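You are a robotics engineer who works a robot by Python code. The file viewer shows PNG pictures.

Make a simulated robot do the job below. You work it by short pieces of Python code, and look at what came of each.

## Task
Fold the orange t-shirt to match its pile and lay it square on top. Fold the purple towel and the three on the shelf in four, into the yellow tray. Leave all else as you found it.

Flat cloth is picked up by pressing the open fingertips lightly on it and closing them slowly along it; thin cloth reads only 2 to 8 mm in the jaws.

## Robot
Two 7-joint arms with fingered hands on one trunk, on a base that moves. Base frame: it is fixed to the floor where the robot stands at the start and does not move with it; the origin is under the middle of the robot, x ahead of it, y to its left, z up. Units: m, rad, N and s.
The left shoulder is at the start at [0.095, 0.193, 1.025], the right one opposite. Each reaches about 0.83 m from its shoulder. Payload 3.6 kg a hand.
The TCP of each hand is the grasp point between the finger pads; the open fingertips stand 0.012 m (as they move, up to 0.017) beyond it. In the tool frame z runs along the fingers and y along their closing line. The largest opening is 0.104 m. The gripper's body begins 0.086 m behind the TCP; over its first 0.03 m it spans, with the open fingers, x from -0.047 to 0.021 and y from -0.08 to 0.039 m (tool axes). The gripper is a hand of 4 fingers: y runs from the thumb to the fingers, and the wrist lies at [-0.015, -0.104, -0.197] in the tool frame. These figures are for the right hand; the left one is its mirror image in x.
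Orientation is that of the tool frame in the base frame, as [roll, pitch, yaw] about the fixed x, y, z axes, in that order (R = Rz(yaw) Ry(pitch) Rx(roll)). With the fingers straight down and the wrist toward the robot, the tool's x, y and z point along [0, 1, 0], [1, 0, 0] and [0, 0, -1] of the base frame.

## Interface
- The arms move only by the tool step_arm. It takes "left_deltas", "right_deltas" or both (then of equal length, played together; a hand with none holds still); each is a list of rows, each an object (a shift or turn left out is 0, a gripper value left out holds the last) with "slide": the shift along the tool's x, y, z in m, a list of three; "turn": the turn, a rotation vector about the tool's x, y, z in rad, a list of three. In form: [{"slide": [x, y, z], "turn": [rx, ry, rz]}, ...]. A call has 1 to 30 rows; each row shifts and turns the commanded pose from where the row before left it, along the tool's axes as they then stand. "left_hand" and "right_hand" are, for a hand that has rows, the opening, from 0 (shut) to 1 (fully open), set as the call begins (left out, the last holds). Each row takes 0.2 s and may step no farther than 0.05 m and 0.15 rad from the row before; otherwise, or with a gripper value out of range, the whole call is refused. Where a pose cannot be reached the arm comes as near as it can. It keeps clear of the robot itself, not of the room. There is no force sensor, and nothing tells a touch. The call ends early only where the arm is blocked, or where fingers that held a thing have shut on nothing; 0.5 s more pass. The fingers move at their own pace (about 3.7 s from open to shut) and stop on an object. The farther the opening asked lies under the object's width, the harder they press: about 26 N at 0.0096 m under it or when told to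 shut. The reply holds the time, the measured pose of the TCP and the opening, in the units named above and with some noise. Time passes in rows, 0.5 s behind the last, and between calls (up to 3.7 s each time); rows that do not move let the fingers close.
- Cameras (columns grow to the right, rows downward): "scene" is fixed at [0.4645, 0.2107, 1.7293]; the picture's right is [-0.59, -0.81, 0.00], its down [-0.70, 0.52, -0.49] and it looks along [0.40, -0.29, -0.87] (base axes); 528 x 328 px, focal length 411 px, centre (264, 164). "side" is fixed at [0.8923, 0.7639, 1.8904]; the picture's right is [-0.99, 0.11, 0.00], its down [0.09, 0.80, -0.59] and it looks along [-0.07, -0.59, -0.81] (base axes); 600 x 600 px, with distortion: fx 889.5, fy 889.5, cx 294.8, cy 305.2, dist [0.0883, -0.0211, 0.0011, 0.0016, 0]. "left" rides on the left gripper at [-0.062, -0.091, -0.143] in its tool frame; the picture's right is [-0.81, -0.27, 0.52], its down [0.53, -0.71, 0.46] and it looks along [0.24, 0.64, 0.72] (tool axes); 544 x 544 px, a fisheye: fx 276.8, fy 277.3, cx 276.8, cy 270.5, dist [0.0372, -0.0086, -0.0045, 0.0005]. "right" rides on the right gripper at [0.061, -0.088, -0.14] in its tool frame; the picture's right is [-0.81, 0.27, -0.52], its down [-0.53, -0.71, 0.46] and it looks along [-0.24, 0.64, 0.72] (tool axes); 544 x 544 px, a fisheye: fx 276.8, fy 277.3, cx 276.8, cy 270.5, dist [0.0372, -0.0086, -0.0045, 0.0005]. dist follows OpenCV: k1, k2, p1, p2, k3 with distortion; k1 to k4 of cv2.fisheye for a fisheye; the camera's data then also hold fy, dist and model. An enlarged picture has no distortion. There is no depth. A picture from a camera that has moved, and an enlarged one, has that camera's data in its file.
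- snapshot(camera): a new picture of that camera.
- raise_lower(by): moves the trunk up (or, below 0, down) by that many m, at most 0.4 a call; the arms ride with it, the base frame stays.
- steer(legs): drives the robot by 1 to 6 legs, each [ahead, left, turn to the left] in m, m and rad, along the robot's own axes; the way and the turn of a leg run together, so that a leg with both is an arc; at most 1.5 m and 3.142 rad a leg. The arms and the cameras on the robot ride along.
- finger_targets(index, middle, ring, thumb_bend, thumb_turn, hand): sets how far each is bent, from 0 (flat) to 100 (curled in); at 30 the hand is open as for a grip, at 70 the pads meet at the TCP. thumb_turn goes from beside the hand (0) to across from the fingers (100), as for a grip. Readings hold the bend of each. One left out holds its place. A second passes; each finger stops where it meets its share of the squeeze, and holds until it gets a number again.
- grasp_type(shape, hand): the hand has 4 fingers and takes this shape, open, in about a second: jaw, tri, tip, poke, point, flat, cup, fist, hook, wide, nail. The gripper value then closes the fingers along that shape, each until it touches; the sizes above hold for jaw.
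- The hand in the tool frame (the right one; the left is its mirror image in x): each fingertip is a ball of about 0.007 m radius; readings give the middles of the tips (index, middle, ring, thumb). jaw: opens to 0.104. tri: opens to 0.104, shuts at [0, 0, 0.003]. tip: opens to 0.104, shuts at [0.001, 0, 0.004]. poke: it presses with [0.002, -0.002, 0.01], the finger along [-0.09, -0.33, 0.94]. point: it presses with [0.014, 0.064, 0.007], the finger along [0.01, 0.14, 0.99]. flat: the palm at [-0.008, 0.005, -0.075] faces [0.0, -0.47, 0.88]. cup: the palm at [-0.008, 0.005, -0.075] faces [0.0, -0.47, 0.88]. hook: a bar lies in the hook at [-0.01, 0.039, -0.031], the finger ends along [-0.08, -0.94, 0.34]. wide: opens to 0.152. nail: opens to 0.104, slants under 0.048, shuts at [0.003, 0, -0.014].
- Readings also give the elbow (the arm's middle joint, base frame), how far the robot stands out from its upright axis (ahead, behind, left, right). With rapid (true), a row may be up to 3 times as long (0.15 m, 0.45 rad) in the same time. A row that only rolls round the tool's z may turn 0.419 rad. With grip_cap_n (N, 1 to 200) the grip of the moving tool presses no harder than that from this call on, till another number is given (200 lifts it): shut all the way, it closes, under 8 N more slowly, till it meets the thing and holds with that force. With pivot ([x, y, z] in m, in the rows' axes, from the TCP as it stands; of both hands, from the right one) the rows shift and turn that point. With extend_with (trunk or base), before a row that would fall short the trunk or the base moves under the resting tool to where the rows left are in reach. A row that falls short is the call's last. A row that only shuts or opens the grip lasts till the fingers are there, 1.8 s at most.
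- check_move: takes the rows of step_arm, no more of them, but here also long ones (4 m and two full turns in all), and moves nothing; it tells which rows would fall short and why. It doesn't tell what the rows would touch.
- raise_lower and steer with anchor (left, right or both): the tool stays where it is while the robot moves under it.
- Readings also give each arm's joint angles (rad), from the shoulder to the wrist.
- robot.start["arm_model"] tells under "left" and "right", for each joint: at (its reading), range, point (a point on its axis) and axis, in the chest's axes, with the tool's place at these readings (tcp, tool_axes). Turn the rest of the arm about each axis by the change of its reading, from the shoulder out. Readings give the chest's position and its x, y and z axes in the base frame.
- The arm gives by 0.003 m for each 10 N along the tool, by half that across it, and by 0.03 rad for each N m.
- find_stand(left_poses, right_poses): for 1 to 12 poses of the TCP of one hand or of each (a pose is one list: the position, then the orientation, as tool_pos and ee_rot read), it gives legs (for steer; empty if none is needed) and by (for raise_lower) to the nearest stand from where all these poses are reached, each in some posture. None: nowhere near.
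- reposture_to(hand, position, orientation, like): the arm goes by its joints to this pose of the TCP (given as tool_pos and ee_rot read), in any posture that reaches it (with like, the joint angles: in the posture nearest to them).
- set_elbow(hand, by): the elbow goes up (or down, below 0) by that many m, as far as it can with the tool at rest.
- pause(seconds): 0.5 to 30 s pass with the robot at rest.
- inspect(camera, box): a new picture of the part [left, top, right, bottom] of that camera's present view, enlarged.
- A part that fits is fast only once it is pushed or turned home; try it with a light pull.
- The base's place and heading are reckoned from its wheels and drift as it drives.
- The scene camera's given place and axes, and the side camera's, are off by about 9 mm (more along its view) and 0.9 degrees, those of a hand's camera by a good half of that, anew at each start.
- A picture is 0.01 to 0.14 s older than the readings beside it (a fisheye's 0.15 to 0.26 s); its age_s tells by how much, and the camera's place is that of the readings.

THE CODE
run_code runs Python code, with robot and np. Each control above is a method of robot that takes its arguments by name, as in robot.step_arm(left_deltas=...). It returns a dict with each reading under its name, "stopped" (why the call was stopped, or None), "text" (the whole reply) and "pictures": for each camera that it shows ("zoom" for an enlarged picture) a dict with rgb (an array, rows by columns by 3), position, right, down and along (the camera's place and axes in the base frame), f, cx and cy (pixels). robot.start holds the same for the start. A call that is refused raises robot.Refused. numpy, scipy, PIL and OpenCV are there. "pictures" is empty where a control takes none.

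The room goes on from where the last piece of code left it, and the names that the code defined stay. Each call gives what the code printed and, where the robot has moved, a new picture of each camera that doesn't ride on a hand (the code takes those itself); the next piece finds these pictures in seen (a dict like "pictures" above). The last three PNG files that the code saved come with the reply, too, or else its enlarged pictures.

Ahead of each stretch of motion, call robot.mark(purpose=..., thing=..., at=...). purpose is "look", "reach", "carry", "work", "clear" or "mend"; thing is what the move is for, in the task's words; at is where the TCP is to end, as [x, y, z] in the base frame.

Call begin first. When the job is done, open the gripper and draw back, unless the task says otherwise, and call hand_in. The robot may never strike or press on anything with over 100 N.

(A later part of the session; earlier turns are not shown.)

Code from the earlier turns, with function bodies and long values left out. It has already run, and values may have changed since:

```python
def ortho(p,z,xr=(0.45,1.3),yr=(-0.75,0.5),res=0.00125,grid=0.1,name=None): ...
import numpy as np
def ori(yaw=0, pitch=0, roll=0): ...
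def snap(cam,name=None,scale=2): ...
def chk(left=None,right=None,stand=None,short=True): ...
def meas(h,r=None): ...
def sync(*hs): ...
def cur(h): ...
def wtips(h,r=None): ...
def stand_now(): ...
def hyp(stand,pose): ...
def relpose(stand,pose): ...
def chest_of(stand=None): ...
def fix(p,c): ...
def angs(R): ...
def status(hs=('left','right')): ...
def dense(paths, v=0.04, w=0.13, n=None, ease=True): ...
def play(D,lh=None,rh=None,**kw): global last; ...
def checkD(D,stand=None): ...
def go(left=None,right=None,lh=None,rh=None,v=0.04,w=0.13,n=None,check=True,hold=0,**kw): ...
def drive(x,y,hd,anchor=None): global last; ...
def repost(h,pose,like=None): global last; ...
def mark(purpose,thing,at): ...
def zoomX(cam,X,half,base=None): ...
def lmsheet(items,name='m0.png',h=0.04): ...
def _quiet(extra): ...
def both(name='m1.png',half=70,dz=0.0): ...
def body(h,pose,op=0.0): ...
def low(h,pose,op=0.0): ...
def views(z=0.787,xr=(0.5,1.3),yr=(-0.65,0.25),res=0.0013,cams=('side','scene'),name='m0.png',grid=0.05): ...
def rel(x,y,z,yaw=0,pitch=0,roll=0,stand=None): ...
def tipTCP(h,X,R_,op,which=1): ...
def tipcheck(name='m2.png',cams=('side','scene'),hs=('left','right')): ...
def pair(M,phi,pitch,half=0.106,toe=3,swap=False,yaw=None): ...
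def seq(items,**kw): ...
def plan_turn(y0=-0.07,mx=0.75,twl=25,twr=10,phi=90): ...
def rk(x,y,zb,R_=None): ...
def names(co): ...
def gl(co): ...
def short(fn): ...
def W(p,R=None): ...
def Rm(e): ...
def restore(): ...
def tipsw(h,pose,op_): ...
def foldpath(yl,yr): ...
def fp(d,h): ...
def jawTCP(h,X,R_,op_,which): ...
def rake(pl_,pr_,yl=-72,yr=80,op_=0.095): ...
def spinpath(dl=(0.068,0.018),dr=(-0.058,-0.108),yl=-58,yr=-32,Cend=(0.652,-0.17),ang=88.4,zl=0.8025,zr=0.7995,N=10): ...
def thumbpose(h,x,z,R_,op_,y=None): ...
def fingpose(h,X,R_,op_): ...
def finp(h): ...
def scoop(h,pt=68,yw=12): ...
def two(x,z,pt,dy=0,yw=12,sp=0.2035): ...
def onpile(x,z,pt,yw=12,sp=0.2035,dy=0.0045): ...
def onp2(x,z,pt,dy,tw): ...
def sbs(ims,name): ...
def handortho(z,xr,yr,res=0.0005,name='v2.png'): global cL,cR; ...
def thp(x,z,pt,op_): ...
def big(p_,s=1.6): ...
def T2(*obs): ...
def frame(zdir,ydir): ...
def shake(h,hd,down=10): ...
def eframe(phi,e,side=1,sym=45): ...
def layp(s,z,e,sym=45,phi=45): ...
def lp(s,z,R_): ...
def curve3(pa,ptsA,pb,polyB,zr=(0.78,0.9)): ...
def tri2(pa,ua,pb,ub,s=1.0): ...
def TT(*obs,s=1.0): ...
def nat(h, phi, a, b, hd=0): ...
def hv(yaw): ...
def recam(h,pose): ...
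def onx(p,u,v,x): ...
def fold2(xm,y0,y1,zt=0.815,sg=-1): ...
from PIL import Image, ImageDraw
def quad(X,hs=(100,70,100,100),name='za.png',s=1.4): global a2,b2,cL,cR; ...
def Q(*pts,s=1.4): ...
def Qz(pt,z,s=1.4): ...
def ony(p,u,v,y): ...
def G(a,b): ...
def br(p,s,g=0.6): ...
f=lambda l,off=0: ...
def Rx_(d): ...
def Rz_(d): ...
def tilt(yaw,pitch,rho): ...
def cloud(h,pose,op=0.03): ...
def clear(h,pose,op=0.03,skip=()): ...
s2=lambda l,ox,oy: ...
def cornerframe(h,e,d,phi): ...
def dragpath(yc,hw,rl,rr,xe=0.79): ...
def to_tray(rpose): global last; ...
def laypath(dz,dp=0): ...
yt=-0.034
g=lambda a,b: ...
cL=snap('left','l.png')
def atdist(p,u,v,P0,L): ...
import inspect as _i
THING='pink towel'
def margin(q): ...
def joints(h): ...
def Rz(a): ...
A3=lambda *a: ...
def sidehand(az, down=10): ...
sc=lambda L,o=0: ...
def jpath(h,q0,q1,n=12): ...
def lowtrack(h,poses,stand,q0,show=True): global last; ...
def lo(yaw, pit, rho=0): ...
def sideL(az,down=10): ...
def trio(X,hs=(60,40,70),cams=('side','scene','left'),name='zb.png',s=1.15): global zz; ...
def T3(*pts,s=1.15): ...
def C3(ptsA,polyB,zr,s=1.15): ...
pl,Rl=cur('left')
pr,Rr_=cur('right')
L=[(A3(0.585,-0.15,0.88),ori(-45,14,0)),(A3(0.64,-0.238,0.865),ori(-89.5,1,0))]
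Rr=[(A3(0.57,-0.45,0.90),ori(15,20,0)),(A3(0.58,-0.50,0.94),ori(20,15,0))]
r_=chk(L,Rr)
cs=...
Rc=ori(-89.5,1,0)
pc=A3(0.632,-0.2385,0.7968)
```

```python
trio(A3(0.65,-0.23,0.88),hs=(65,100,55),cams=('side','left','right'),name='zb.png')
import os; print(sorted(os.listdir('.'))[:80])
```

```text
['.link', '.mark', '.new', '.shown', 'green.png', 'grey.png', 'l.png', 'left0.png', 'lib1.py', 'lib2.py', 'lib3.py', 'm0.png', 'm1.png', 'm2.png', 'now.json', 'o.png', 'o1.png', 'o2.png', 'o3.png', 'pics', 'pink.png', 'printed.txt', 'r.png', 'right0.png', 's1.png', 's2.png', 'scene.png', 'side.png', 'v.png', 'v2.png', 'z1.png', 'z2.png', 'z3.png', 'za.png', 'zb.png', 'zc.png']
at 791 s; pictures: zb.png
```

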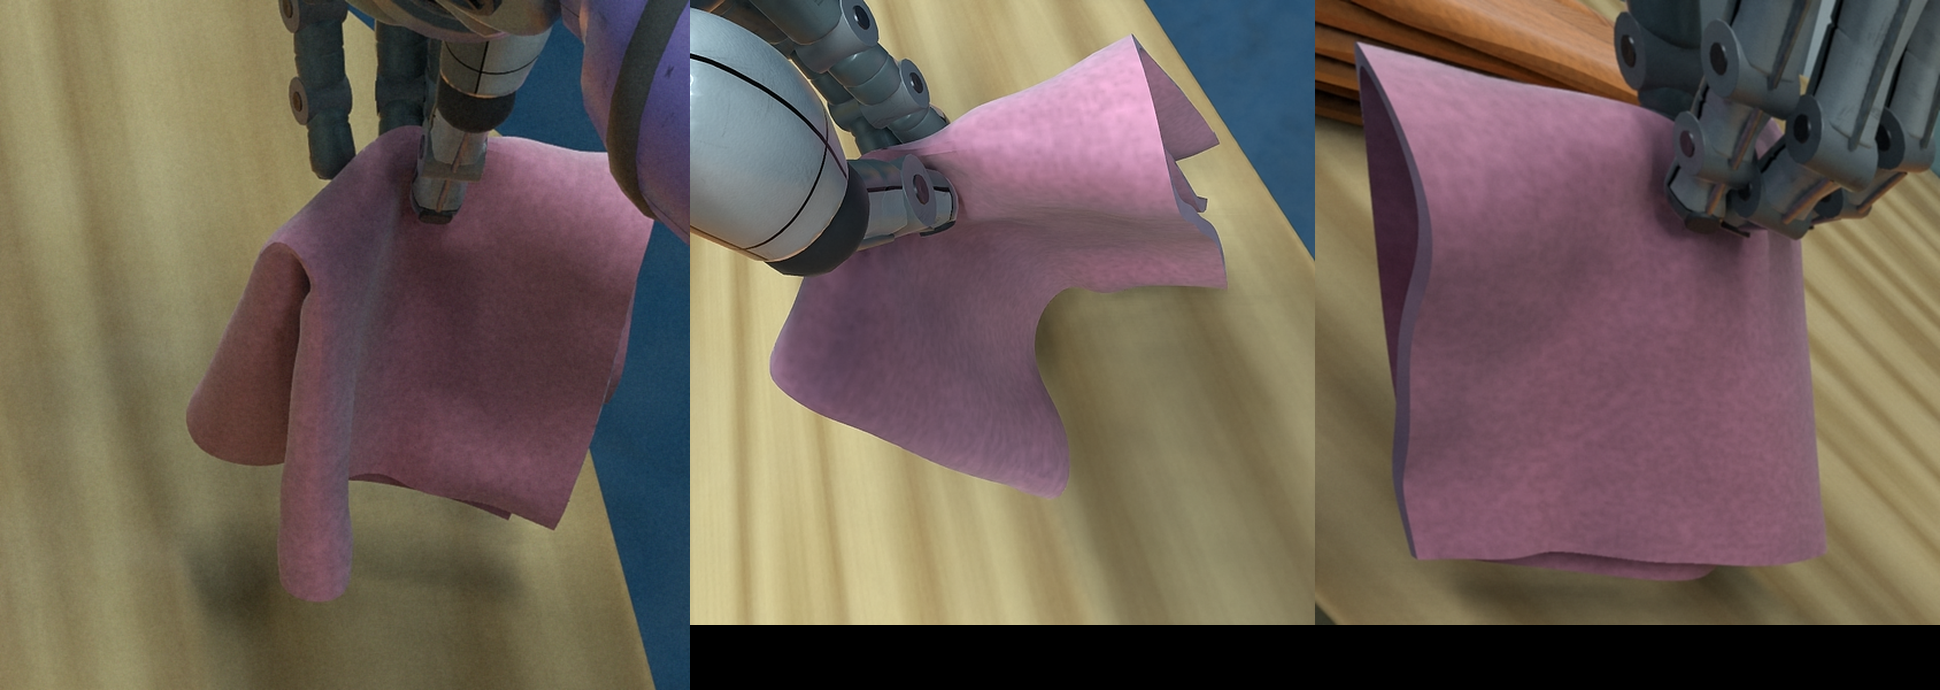

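```python
print('near top',T3((1135,35),(1358,42)))
print('thumb side near bottom',T3((555,528),(1226,289)))
print('finger side near bottom',T3((1218,143),(1415,557)))
print('thumb side spine bottom',T3((313,598),(1058,495)))
print('finger side spine bottom',T3((190,430),(1826,550)))
print('spine top',T3((283,243),(800,290)))
print(len(os.listdir('pics')), sorted(os.listdir('pics'))[:5])
```

```text
(array([ 0.5641, -0.2285,  0.9534]), array([2.7, 2.7]))
near top [ 0.5641 -0.2285  0.9534]
(array([ 0.5888, -0.1998,  0.827 ]), array([1.9, 1.9]))
thumb side near bottom [ 0.5888 -0.1998  0.827 ]
(array([ 0.565 , -0.2463,  0.8271]), array([1.5, 1.5]))
finger side near bottom [ 0.565  -0.2463  0.8271]
(array([ 0.6681, -0.1642,  0.8423]), array([0.2, 0.2]))
thumb side spine bottom [ 0.6681 -0.1642  0.8423]
(array([ 0.6925, -0.2581,  0.8213]), array([2.4, 2.4]))
finger side spine bottom [ 0.6925 -0.2581  0.8213]
(array([ 0.6777, -0.217 ,  0.9411]), array([4., 4.]))
spine top [ 0.6777 -0.217   0.9411]
3720 ['000_left.json', '000_left.png', '000_right.json', '000_right.png', '000_scene.json']
at 791 s; pictures: none, as the robot has not moved
```

```python
import json,glob
fs_=sorted(glob.glob('pics/*_side.json'),key=lambda s:int(os.path.basename(s).split('_')[0]))
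print(len(fs_)); print(open(fs_[-1]).read()[:400])
```

```text
358
{"position": [0.8923, 0.7639, 1.8904], "right": [-0.9936, 0.1127, 0.0], "down": [0.0908, 0.8006, -0.5923], "along": [-0.0668, -0.5885, -0.8057], "f": 889.5, "cx": 294.8, "cy": 305.2, "fy": 889.5, "dist": [0.0883, -0.0211, 0.0011, 0.0016, 0], "model": "radial", "age_s": 0.117}
at 791 s; pictures: none, as the robot has not moved
```

```python
fp_=[s.replace('.json','.png') for s in fs_]
sel=fp_[-95:-50]
im=Image.new('RGB',(9*200,5*200))
from PIL import ImageDraw
for i,s in enumerate(sel):
    t_=Image.open(s).convert('RGB').resize((200,200)); ImageDraw.Draw(t_).text((3,3),os.path.basename(s),fill=(255,255,255)); im.paste(t_,((i%9)*200,(i//9)*200))
im.save('za.png')
```

```text
at 791 s; pictures: za.png
```

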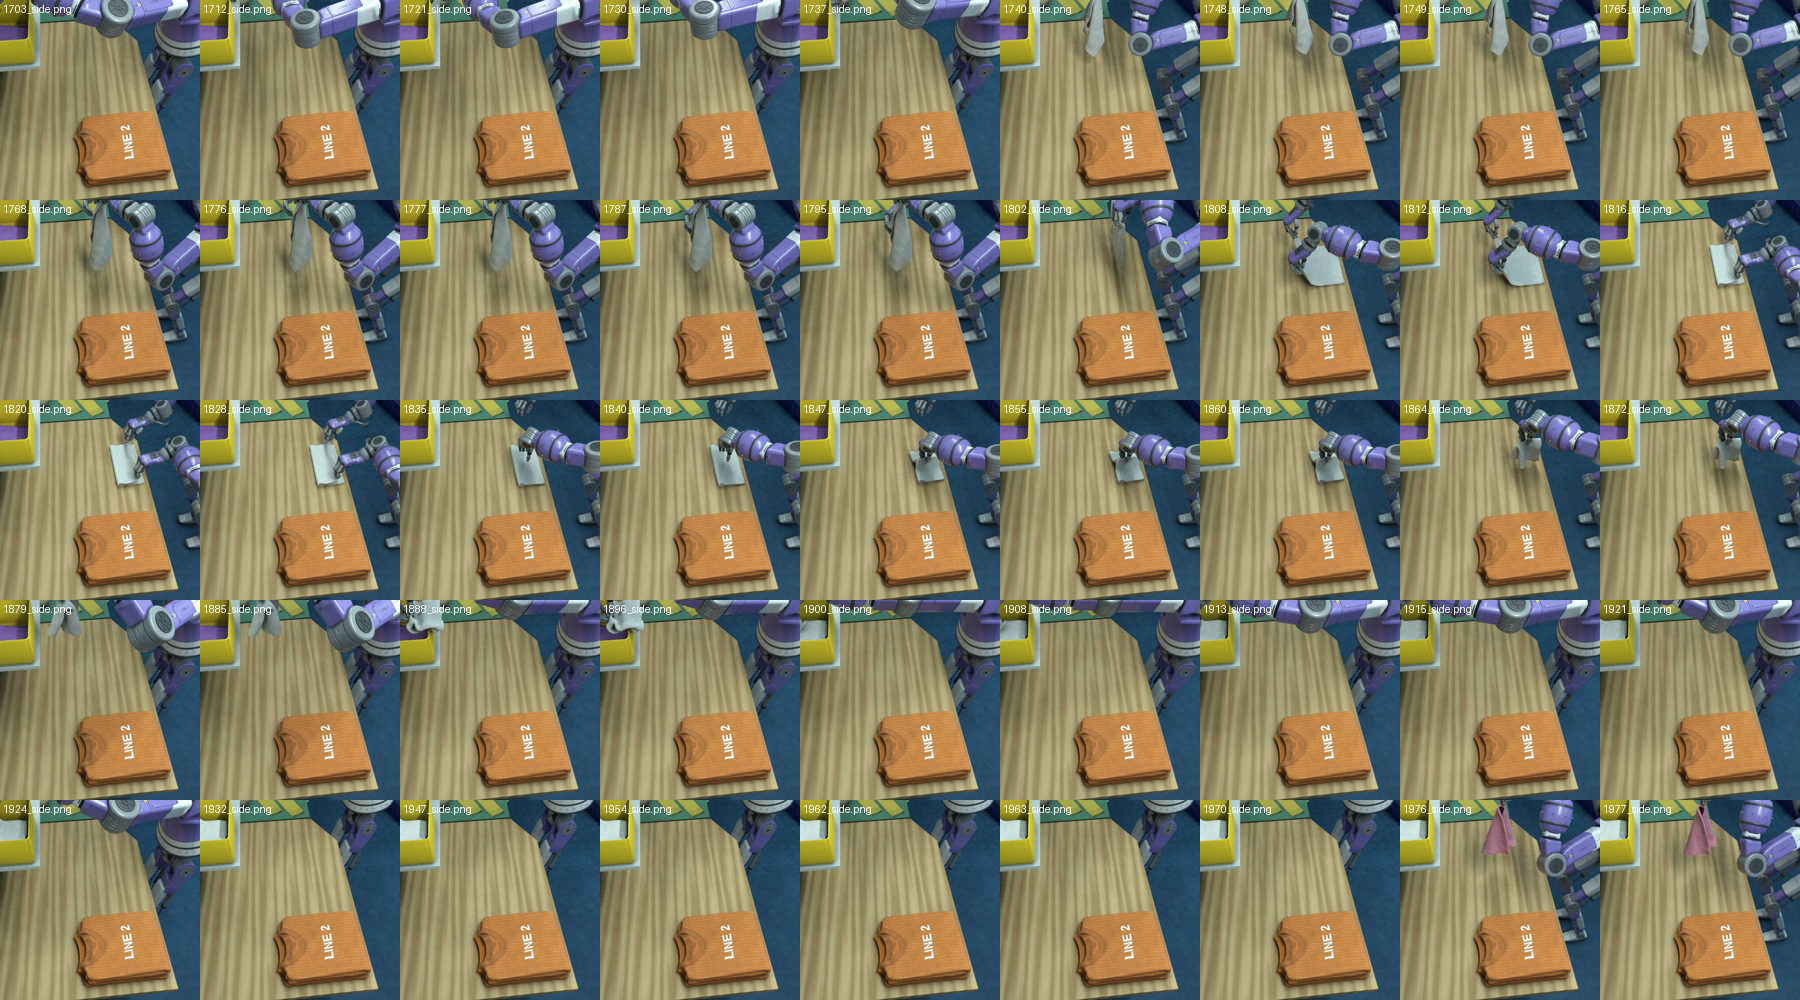

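```python
ims=[Image.open('pics/1872_side.png').convert('RGB').crop((300,60,480,240)).resize((600,600),Image.LANCZOS),
     Image.open('pics/1885_side.png').convert('RGB').crop((100,0,300,200)).resize((600,600),Image.LANCZOS),
     Image.open('pics/1896_side.png').convert('RGB').crop((0,0,200,200)).resize((600,600),Image.LANCZOS)]
sbs(ims,'za.png'); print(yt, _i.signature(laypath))
for p_,R_ in laypath(0.0): print(np.round(p_,3),angs(R_))
```

```text
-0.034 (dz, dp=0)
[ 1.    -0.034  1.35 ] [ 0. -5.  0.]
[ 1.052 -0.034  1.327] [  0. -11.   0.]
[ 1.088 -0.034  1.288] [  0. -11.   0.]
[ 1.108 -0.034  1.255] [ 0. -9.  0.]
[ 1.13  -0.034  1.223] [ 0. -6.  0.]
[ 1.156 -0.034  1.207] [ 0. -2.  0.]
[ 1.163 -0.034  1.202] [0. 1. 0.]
at 791 s; pictures: za.png
```

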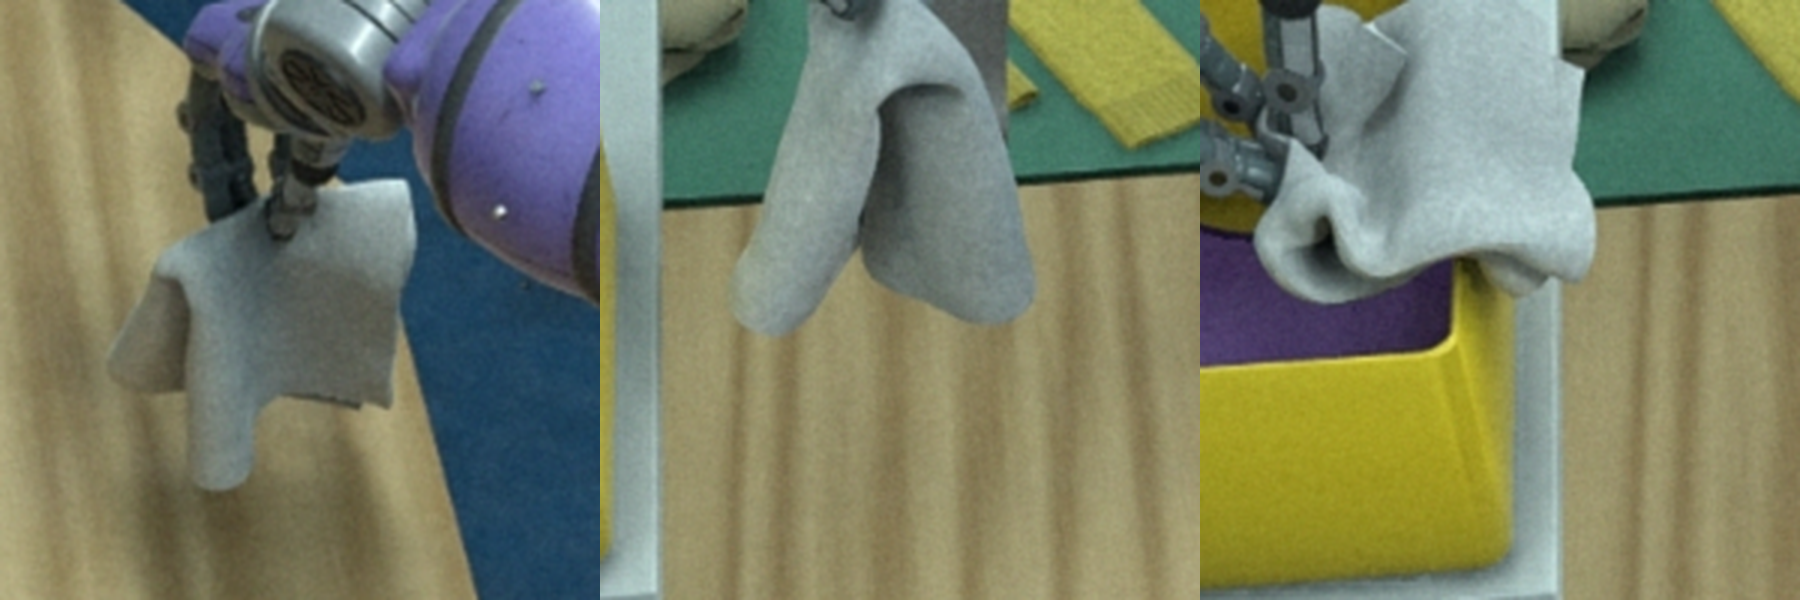

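```python
ok=to_tray((A3(0.93,-0.62,1.337),ori(10,15,0)))
```

```text
t 800.0 stopped None stand [ 0.471 -0.227  0.401] trunk [-0.531, 0.005]
  left [ 0.9159 -0.0283  1.3491] [0.6 1.  0. ] err [0. 0. 0.] open 0.0 bend [71.0, 69.0, 71.0, 67.0, 100.0] tipz [1.3388 1.3375 1.3406 1.3388] q [ 1.86  0.82 -0.94  1.86  1.29 -1.88  0.88] elb [0.7  0.18 1.36]
  right [ 0.921  -0.6142  1.3385] [10.6 15.1 -0.2] err [0. 0. 0.] open 0.0342 bend [57.0, 57.0, 57.0, 57.0, 100.0] tipz [1.3344 1.3335 1.3381 1.3221] q [ 1.3   1.3  -0.39  1.78  1.42 -1.47  0.18] elb [ 0.58 -0.72  1.3 ]
at 800 s; pictures: scene, side
```

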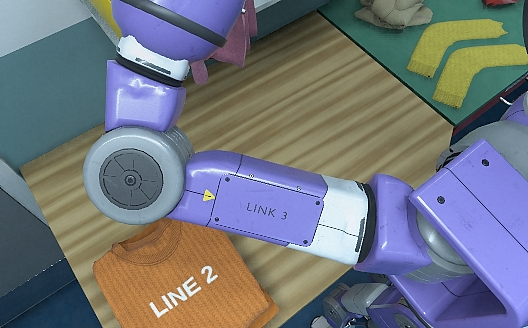

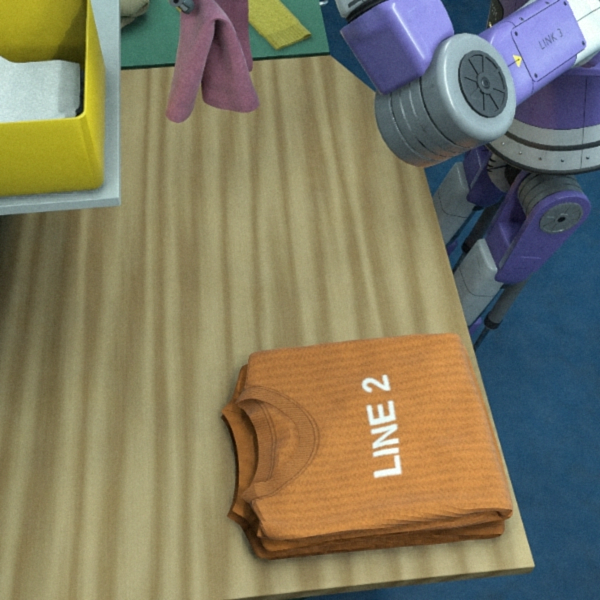

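```python
ls=snap('left'); rs=snap('right')
quad((1.06,-0.035,1.27),hs=(130,80,150,90),name='za.png')
```

```text
at 801 s; pictures: za.png
```

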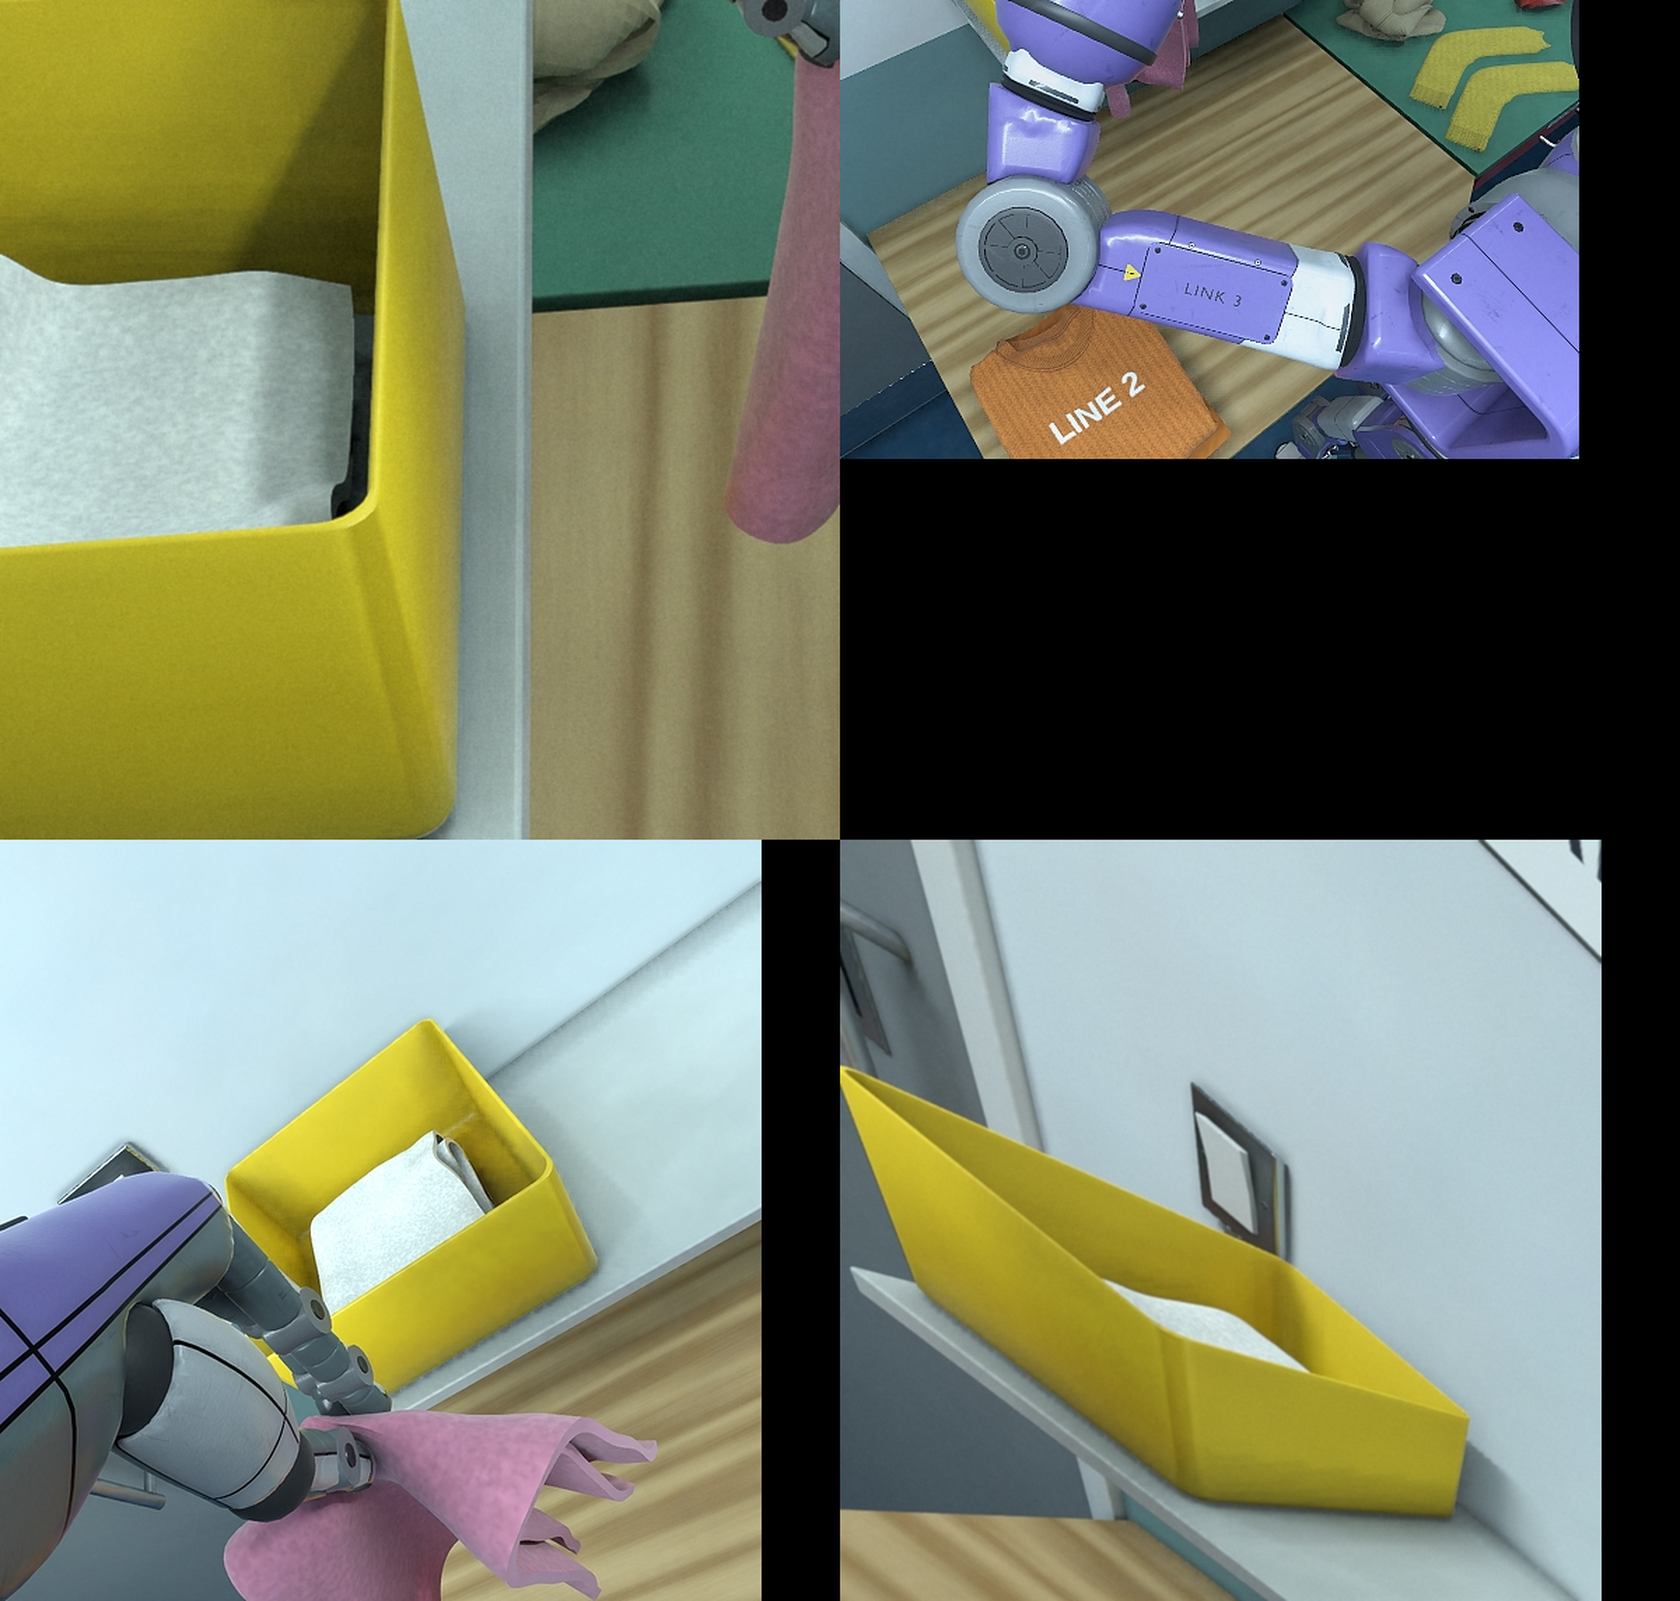

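```python
print('BR',Qz((428,1020),1.277),'FR',Qz((553,1168),1.277),'BL',Qz((228,1172),1.277),'front rim',Qz((400,1270),1.277),Qz((270,1355),1.277),'left rim',Qz((232,1222),1.277))
print('FR tri',Q((553,1168),(1165,1330)),'BR tri',Q((428,1020),(1467,1416)),'BL tri',Q((228,1172),(1285,1260)))
print('stack spine',Qz((432,1131),1.222),Qz((312,1218),1.222),Qz((370,1170),1.222))
print(np.round(wtips('left'),4))
```

```text
BR [ 1.2258 -0.138   1.277 ] FR [ 1.0292 -0.1381  1.277 ] BL [1.2326 0.061  1.277 ] front rim [ 1.0286 -0.0432  1.277 ] [1.0291 0.0506 1.277 ] left rim [1.1681 0.0642 1.277 ]
(array([ 1.0288, -0.138 ,  1.277 ]), array([0.4, 0.4]))
(array([ 1.2284, -0.1383,  1.2764]), array([0.7, 0.7]))
(array([1.2267, 0.0587, 1.2799]), array([0.2, 0.2]))
FR tri [ 1.0288 -0.138   1.277 ] BR tri [ 1.2284 -0.1383  1.2764] BL tri [1.2267 0.0587 1.2799]
stack spine [ 1.1869 -0.0965  1.222 ] [1.1868 0.0243 1.222 ] [ 1.1933 -0.0381  1.222 ]
[[ 0.9178 -0.0343  1.3458]
 [ 0.9224 -0.0219  1.3445]
 [ 0.9166 -0.0004  1.3476]
 [ 0.9027 -0.0213  1.3458]]
at 801 s; pictures: none, as the robot has not moved
```

```python
yt=-0.037
wp=[(1.00,1.352,-5),(1.054,1.334,-11),(1.09,1.302,-11),(1.117,1.282,-10),(1.143,1.261,-7),(1.166,1.248,-2)]
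L=[(A3(x,yt,z),ori(0,p_,0)) for x,z,p_ in wp]
r_=chk(L,None); print(r_); print([clear('left',l_,0.0) for l_ in L])
if r_.startswith('every'):
    mark('carry',THING,[1.166,yt,1.248])
    ok=go(left=L,v=0.02); status(['left'])
    ls=snap('left'); rs=snap('right')
    quad((1.11,-0.037,1.24),hs=(110,80,150,70),name='za.png')
```

```text
left hand would fall short: row 5, 6 (row 5: the arm is stretched; short by 0.016 m and 0.017 rad; the last pose is in reach with the trunk moved by -0.05 m)
[{}, {'tray': (np.float64(0.044), 'index')}, {'tray': (np.float64(0.012), 'index')}, {'tray': (np.float64(-0.008), 'index')}, {'tray': (np.float64(-0.008), 'index')}, {'tray': (np.float64(-0.011), 'thumbIP')}]
at 801 s; pictures: scene, side
```

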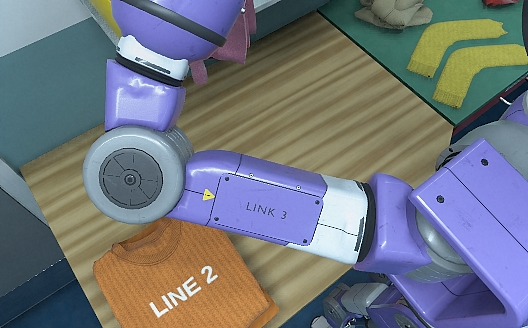

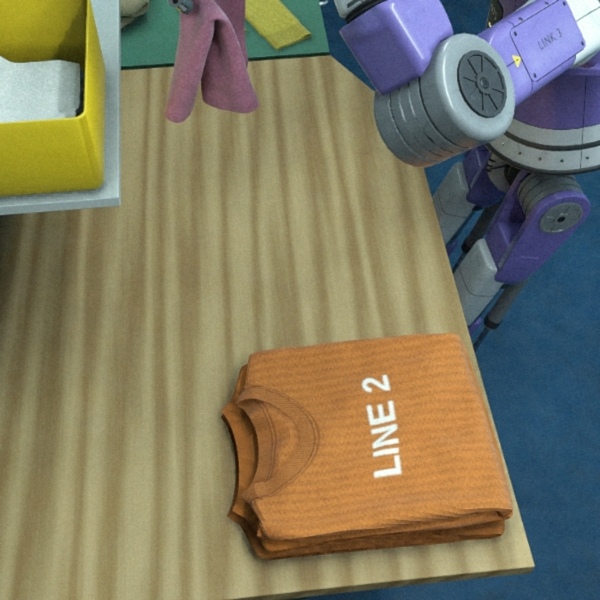

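```python
wp=[(1.00,1.352,-5),(1.054,1.334,-9),(1.09,1.302,-8),(1.117,1.282,-4),(1.143,1.261,1),(1.166,1.248,7)]
L=[(A3(x,yt,z),ori(0,p_,0)) for x,z,p_ in wp]
r_=chk(L,None); print(r_)
if r_.startswith('every'):
    mark('carry',THING,[1.166,yt,1.248])
    ok=go(left=L,v=0.02); status(['left'])
    ls=snap('left'); rs=snap('right')
    quad((1.11,-0.037,1.24),hs=(110,80,150,70),name='za.png')
```

```text
every row is in reach
t 804.9 stopped None stand [ 0.471 -0.227  0.401] trunk [-0.531, 0.005]
  left [ 1.1665 -0.0371  1.2479] [0.2 6.9 0. ] err [ 0.5 -0.1 -0.1] open 0.0 bend [70.0, 68.0, 71.0, 67.0, 100.0] tipz [1.2378 1.2357 1.2395 1.2362] q [ 1.78  0.38 -1.2   0.81  1.04 -1.2   0.41] elb [0.78 0.06 1.34]
at 805 s; pictures: scene, side, za.png
```

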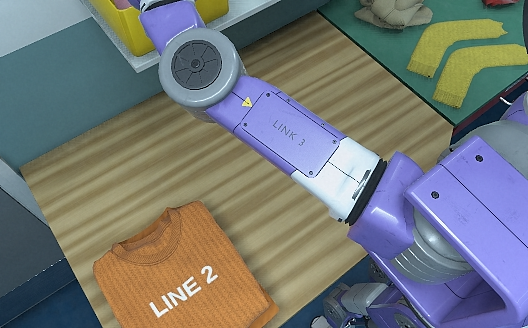

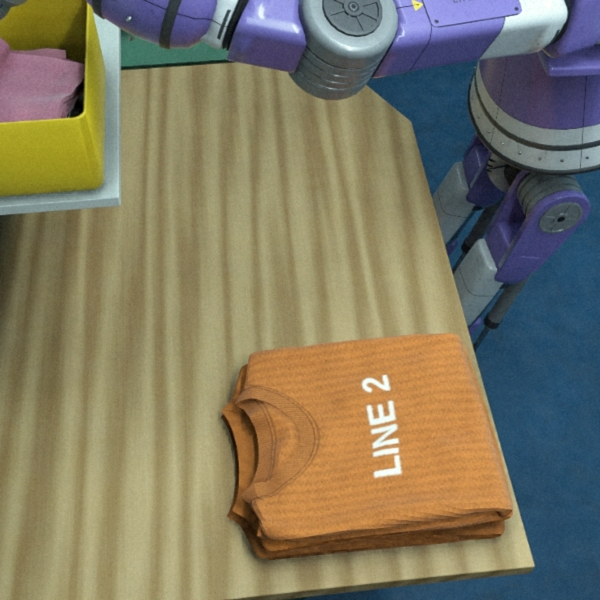

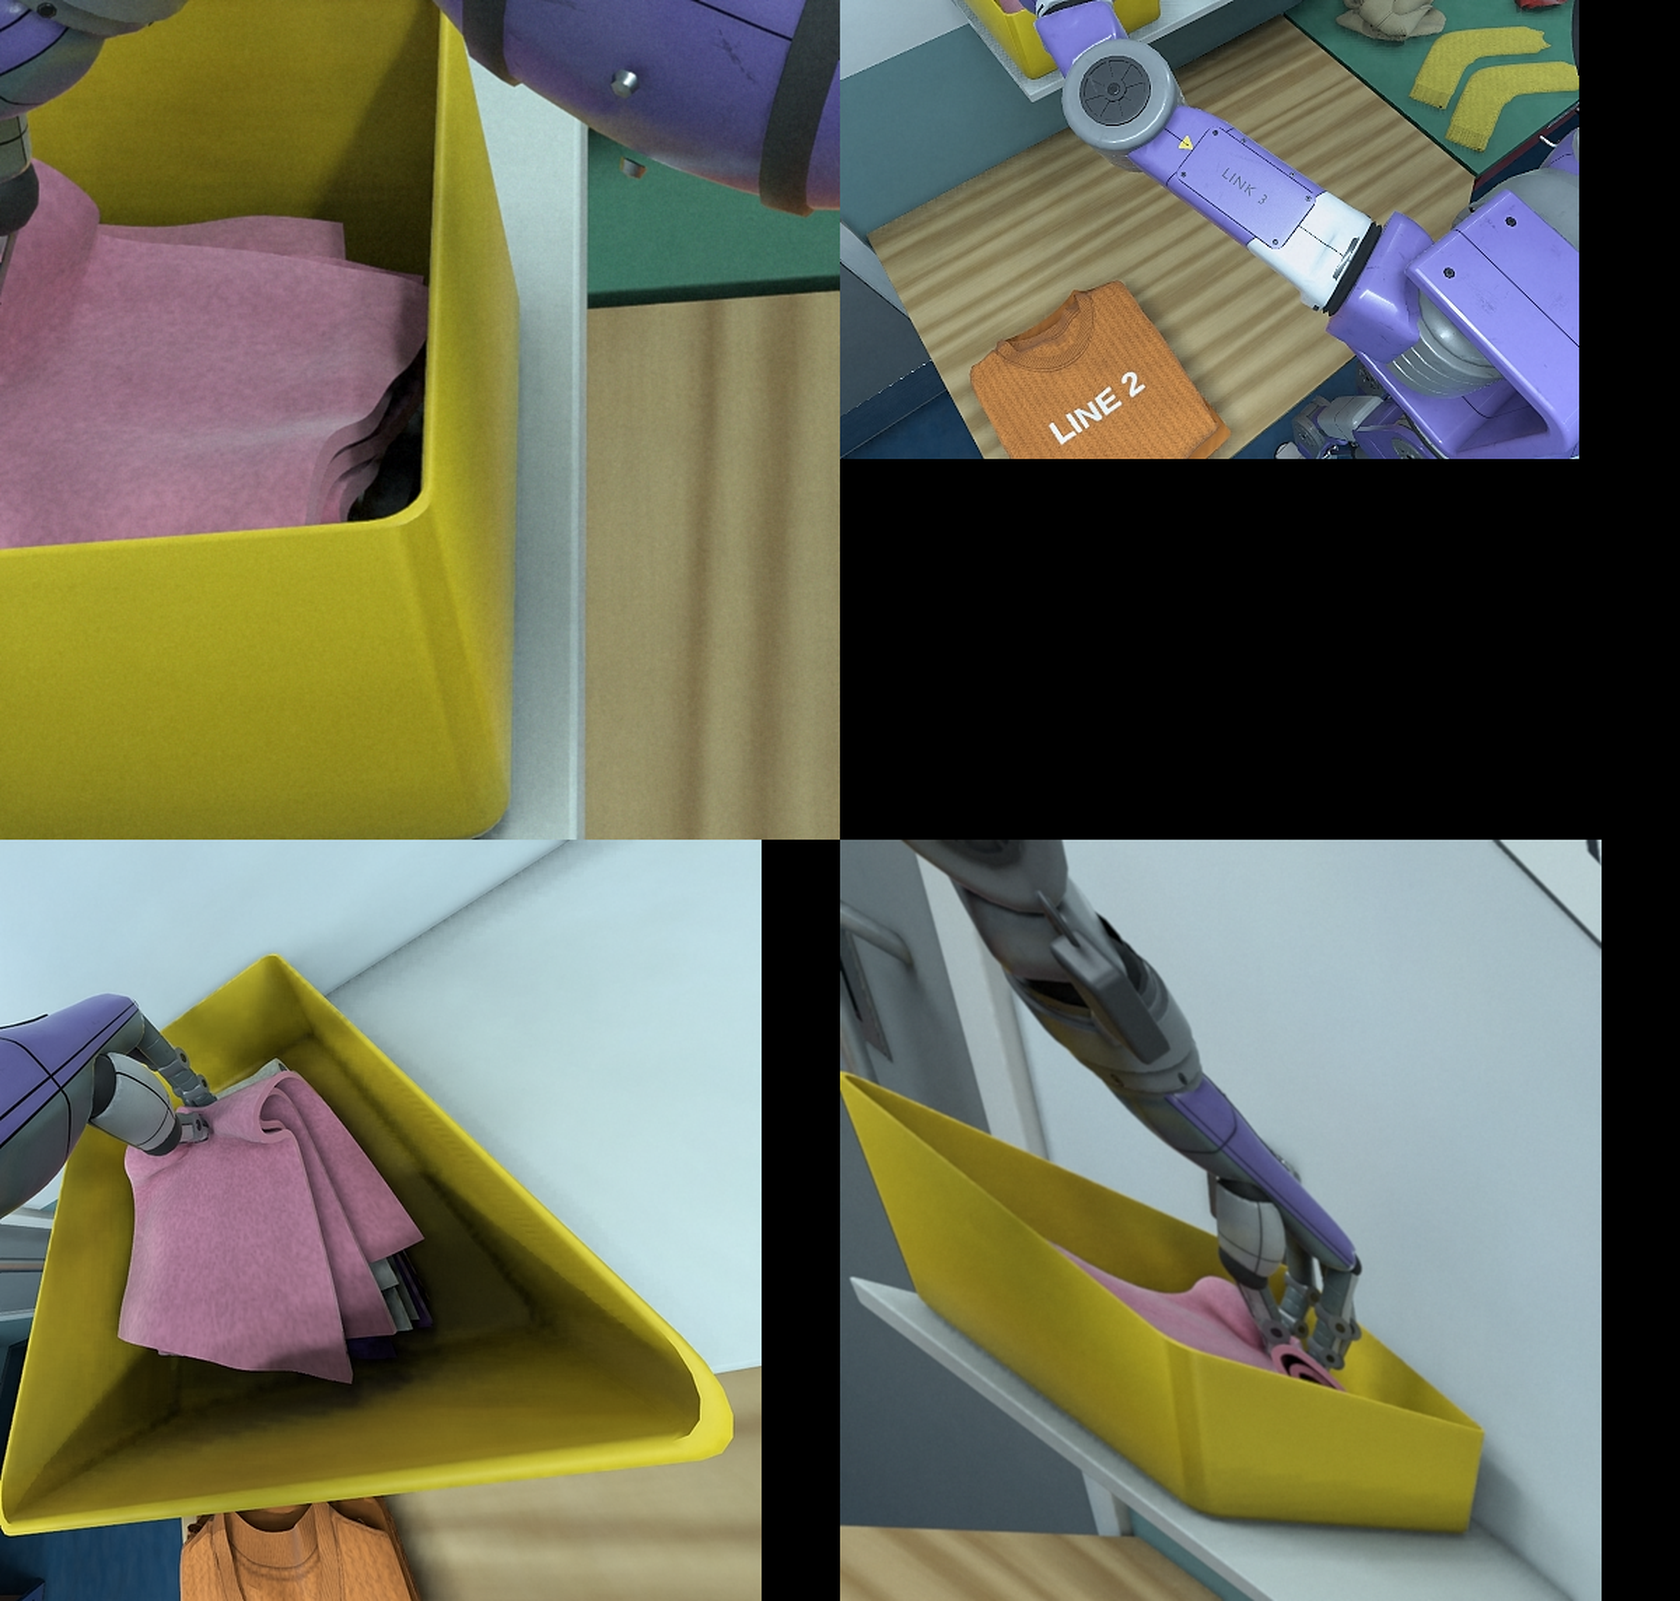

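```python
print(Qz((352,1383),1.232),Qz((388,1335),1.222),Qz((423,1238),1.217),Qz((118,1337),1.232))
mark('clear',THING,[1.15,-0.04,1.325])
ok=go(left=[(A3(1.167,yt,1.253),ori(0,8,0))],lh=0.33,n=7)
ok=go(left=[(A3(1.163,yt,1.28),ori(0,10,0)),(A3(1.145,-0.042,1.328),ori(0,14,0))],v=0.02); status(['left'])
ls=snap('left'); rs=snap('right')
quad((1.11,-0.037,1.23),hs=(110,80,110,70),name='za.png')
```

```text
[ 1.0371 -0.0642  1.232 ] [ 1.0446 -0.0817  1.222 ] [ 1.0671 -0.1132  1.217 ] [1.0696 0.0542 1.232 ]
t 808.2 stopped None stand [ 0.471 -0.227  0.401] trunk [-0.531, 0.005]
  left [ 1.1449 -0.042   1.3278] [ 0.1 13.8  0.2] err [-0.1  0.  -0.2] open 0.0364 bend [57.0, 57.0, 57.0, 56.0, 100.0] tipz [1.3224 1.3233 1.3265 1.3115] q [ 1.88  0.47 -1.19  1.03  1.01 -1.26  0.52] elb [0.76 0.08 1.37]
at 808 s; pictures: scene, side, za.png
```

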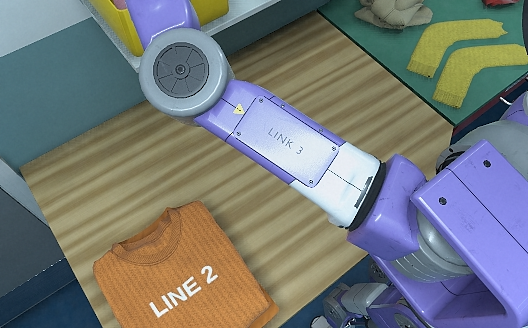

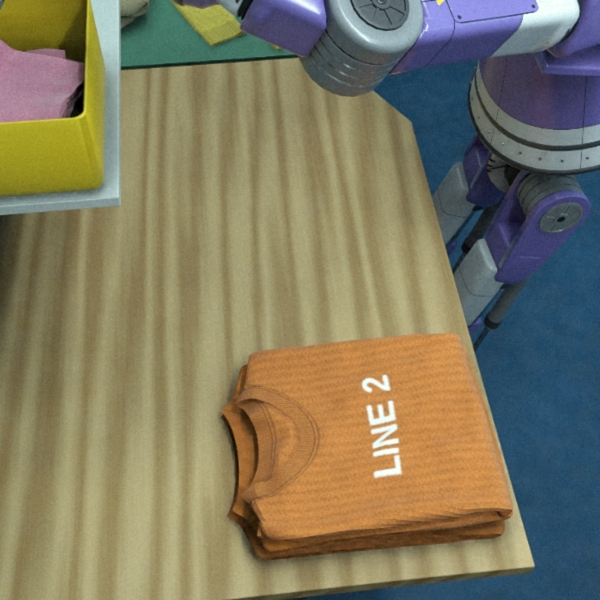

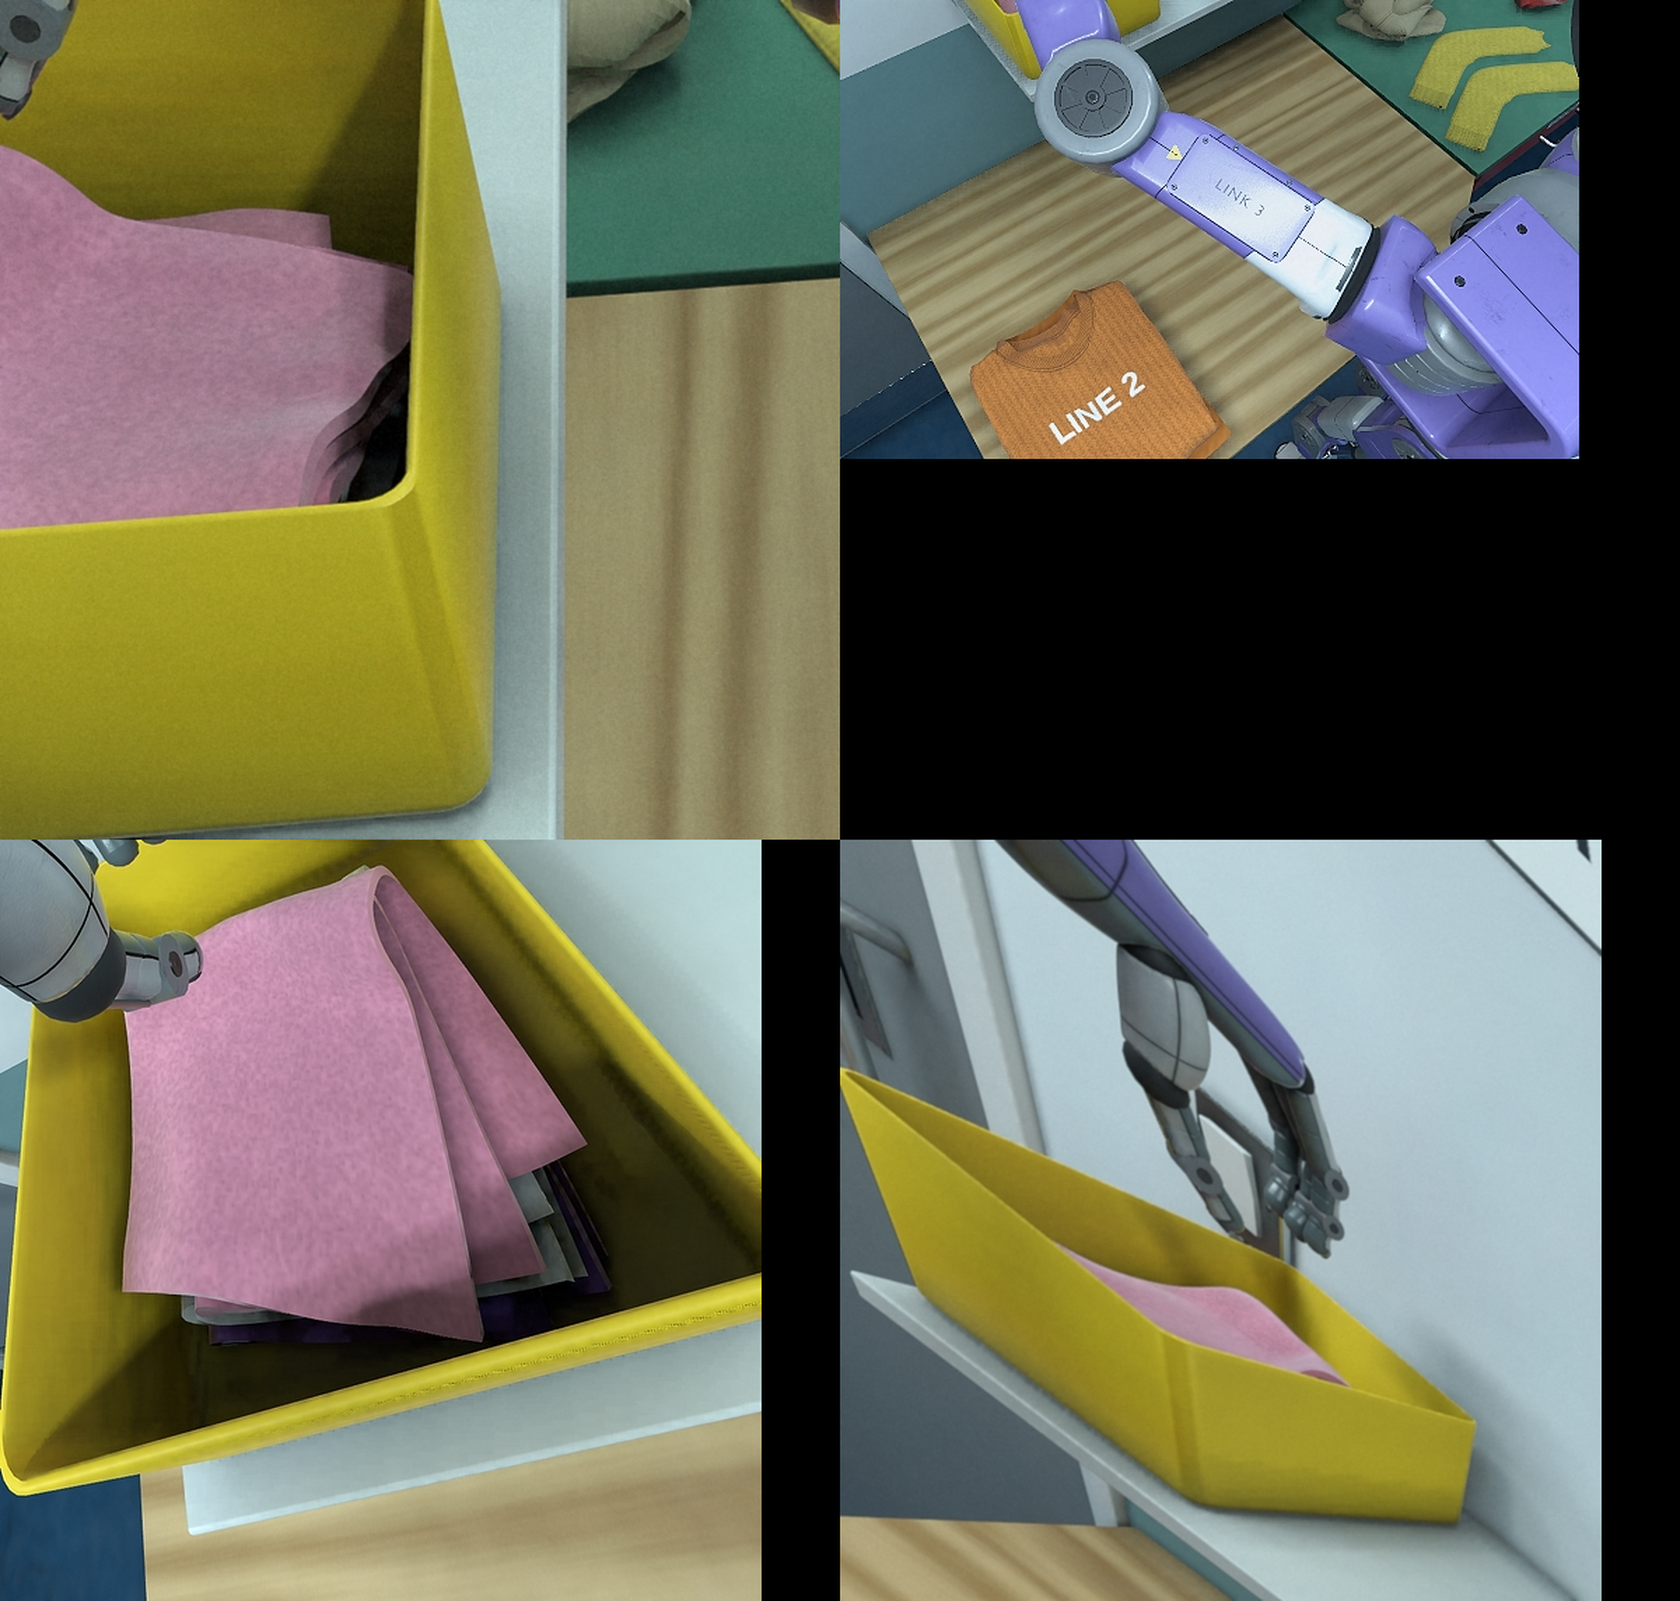

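```python
c3=Q((587,1145),(329,215)); c2=Q((543,1270),(408,267))
for z in (1.225,1.235): print(z,'top',Qz((483,1341),z),'FL top',Qz((123,1291),z),'FL low',Qz((197,1313),z-0.012),'BR',Qz((381,867),z+0.01),'left edge',Qz((127,1015),z+0.01),'spine',Qz((205,932),z+0.01))
ortho(cL,1.228,(1.0,1.25),(-0.16,0.08),0.0003,0.02,name='zb.png')
```

```text
(array([ 1.0685, -0.114 ,  1.2154]), array([1.4, 1.4]))
(array([ 1.0458, -0.085 ,  1.2195]), array([1.1, 1.1]))
1.225 top [ 1.035  -0.0626  1.225 ] FL top [1.0714 0.0599 1.225 ] FL low [1.0608 0.0355 1.213 ] BR [ 1.1755 -0.1059  1.235 ] left edge [1.1704 0.0411 1.235 ] spine [ 1.1919 -0.0126  1.235 ]
1.235 top [ 1.0344 -0.0649  1.235 ] FL top [1.0692 0.052  1.235 ] FL low [1.0591 0.0291 1.223 ] BR [ 1.1683 -0.1064  1.245 ] left edge [1.1635 0.0338 1.245 ] spine [ 1.184  -0.0174  1.245 ]
at 808 s; pictures: zb.png
```

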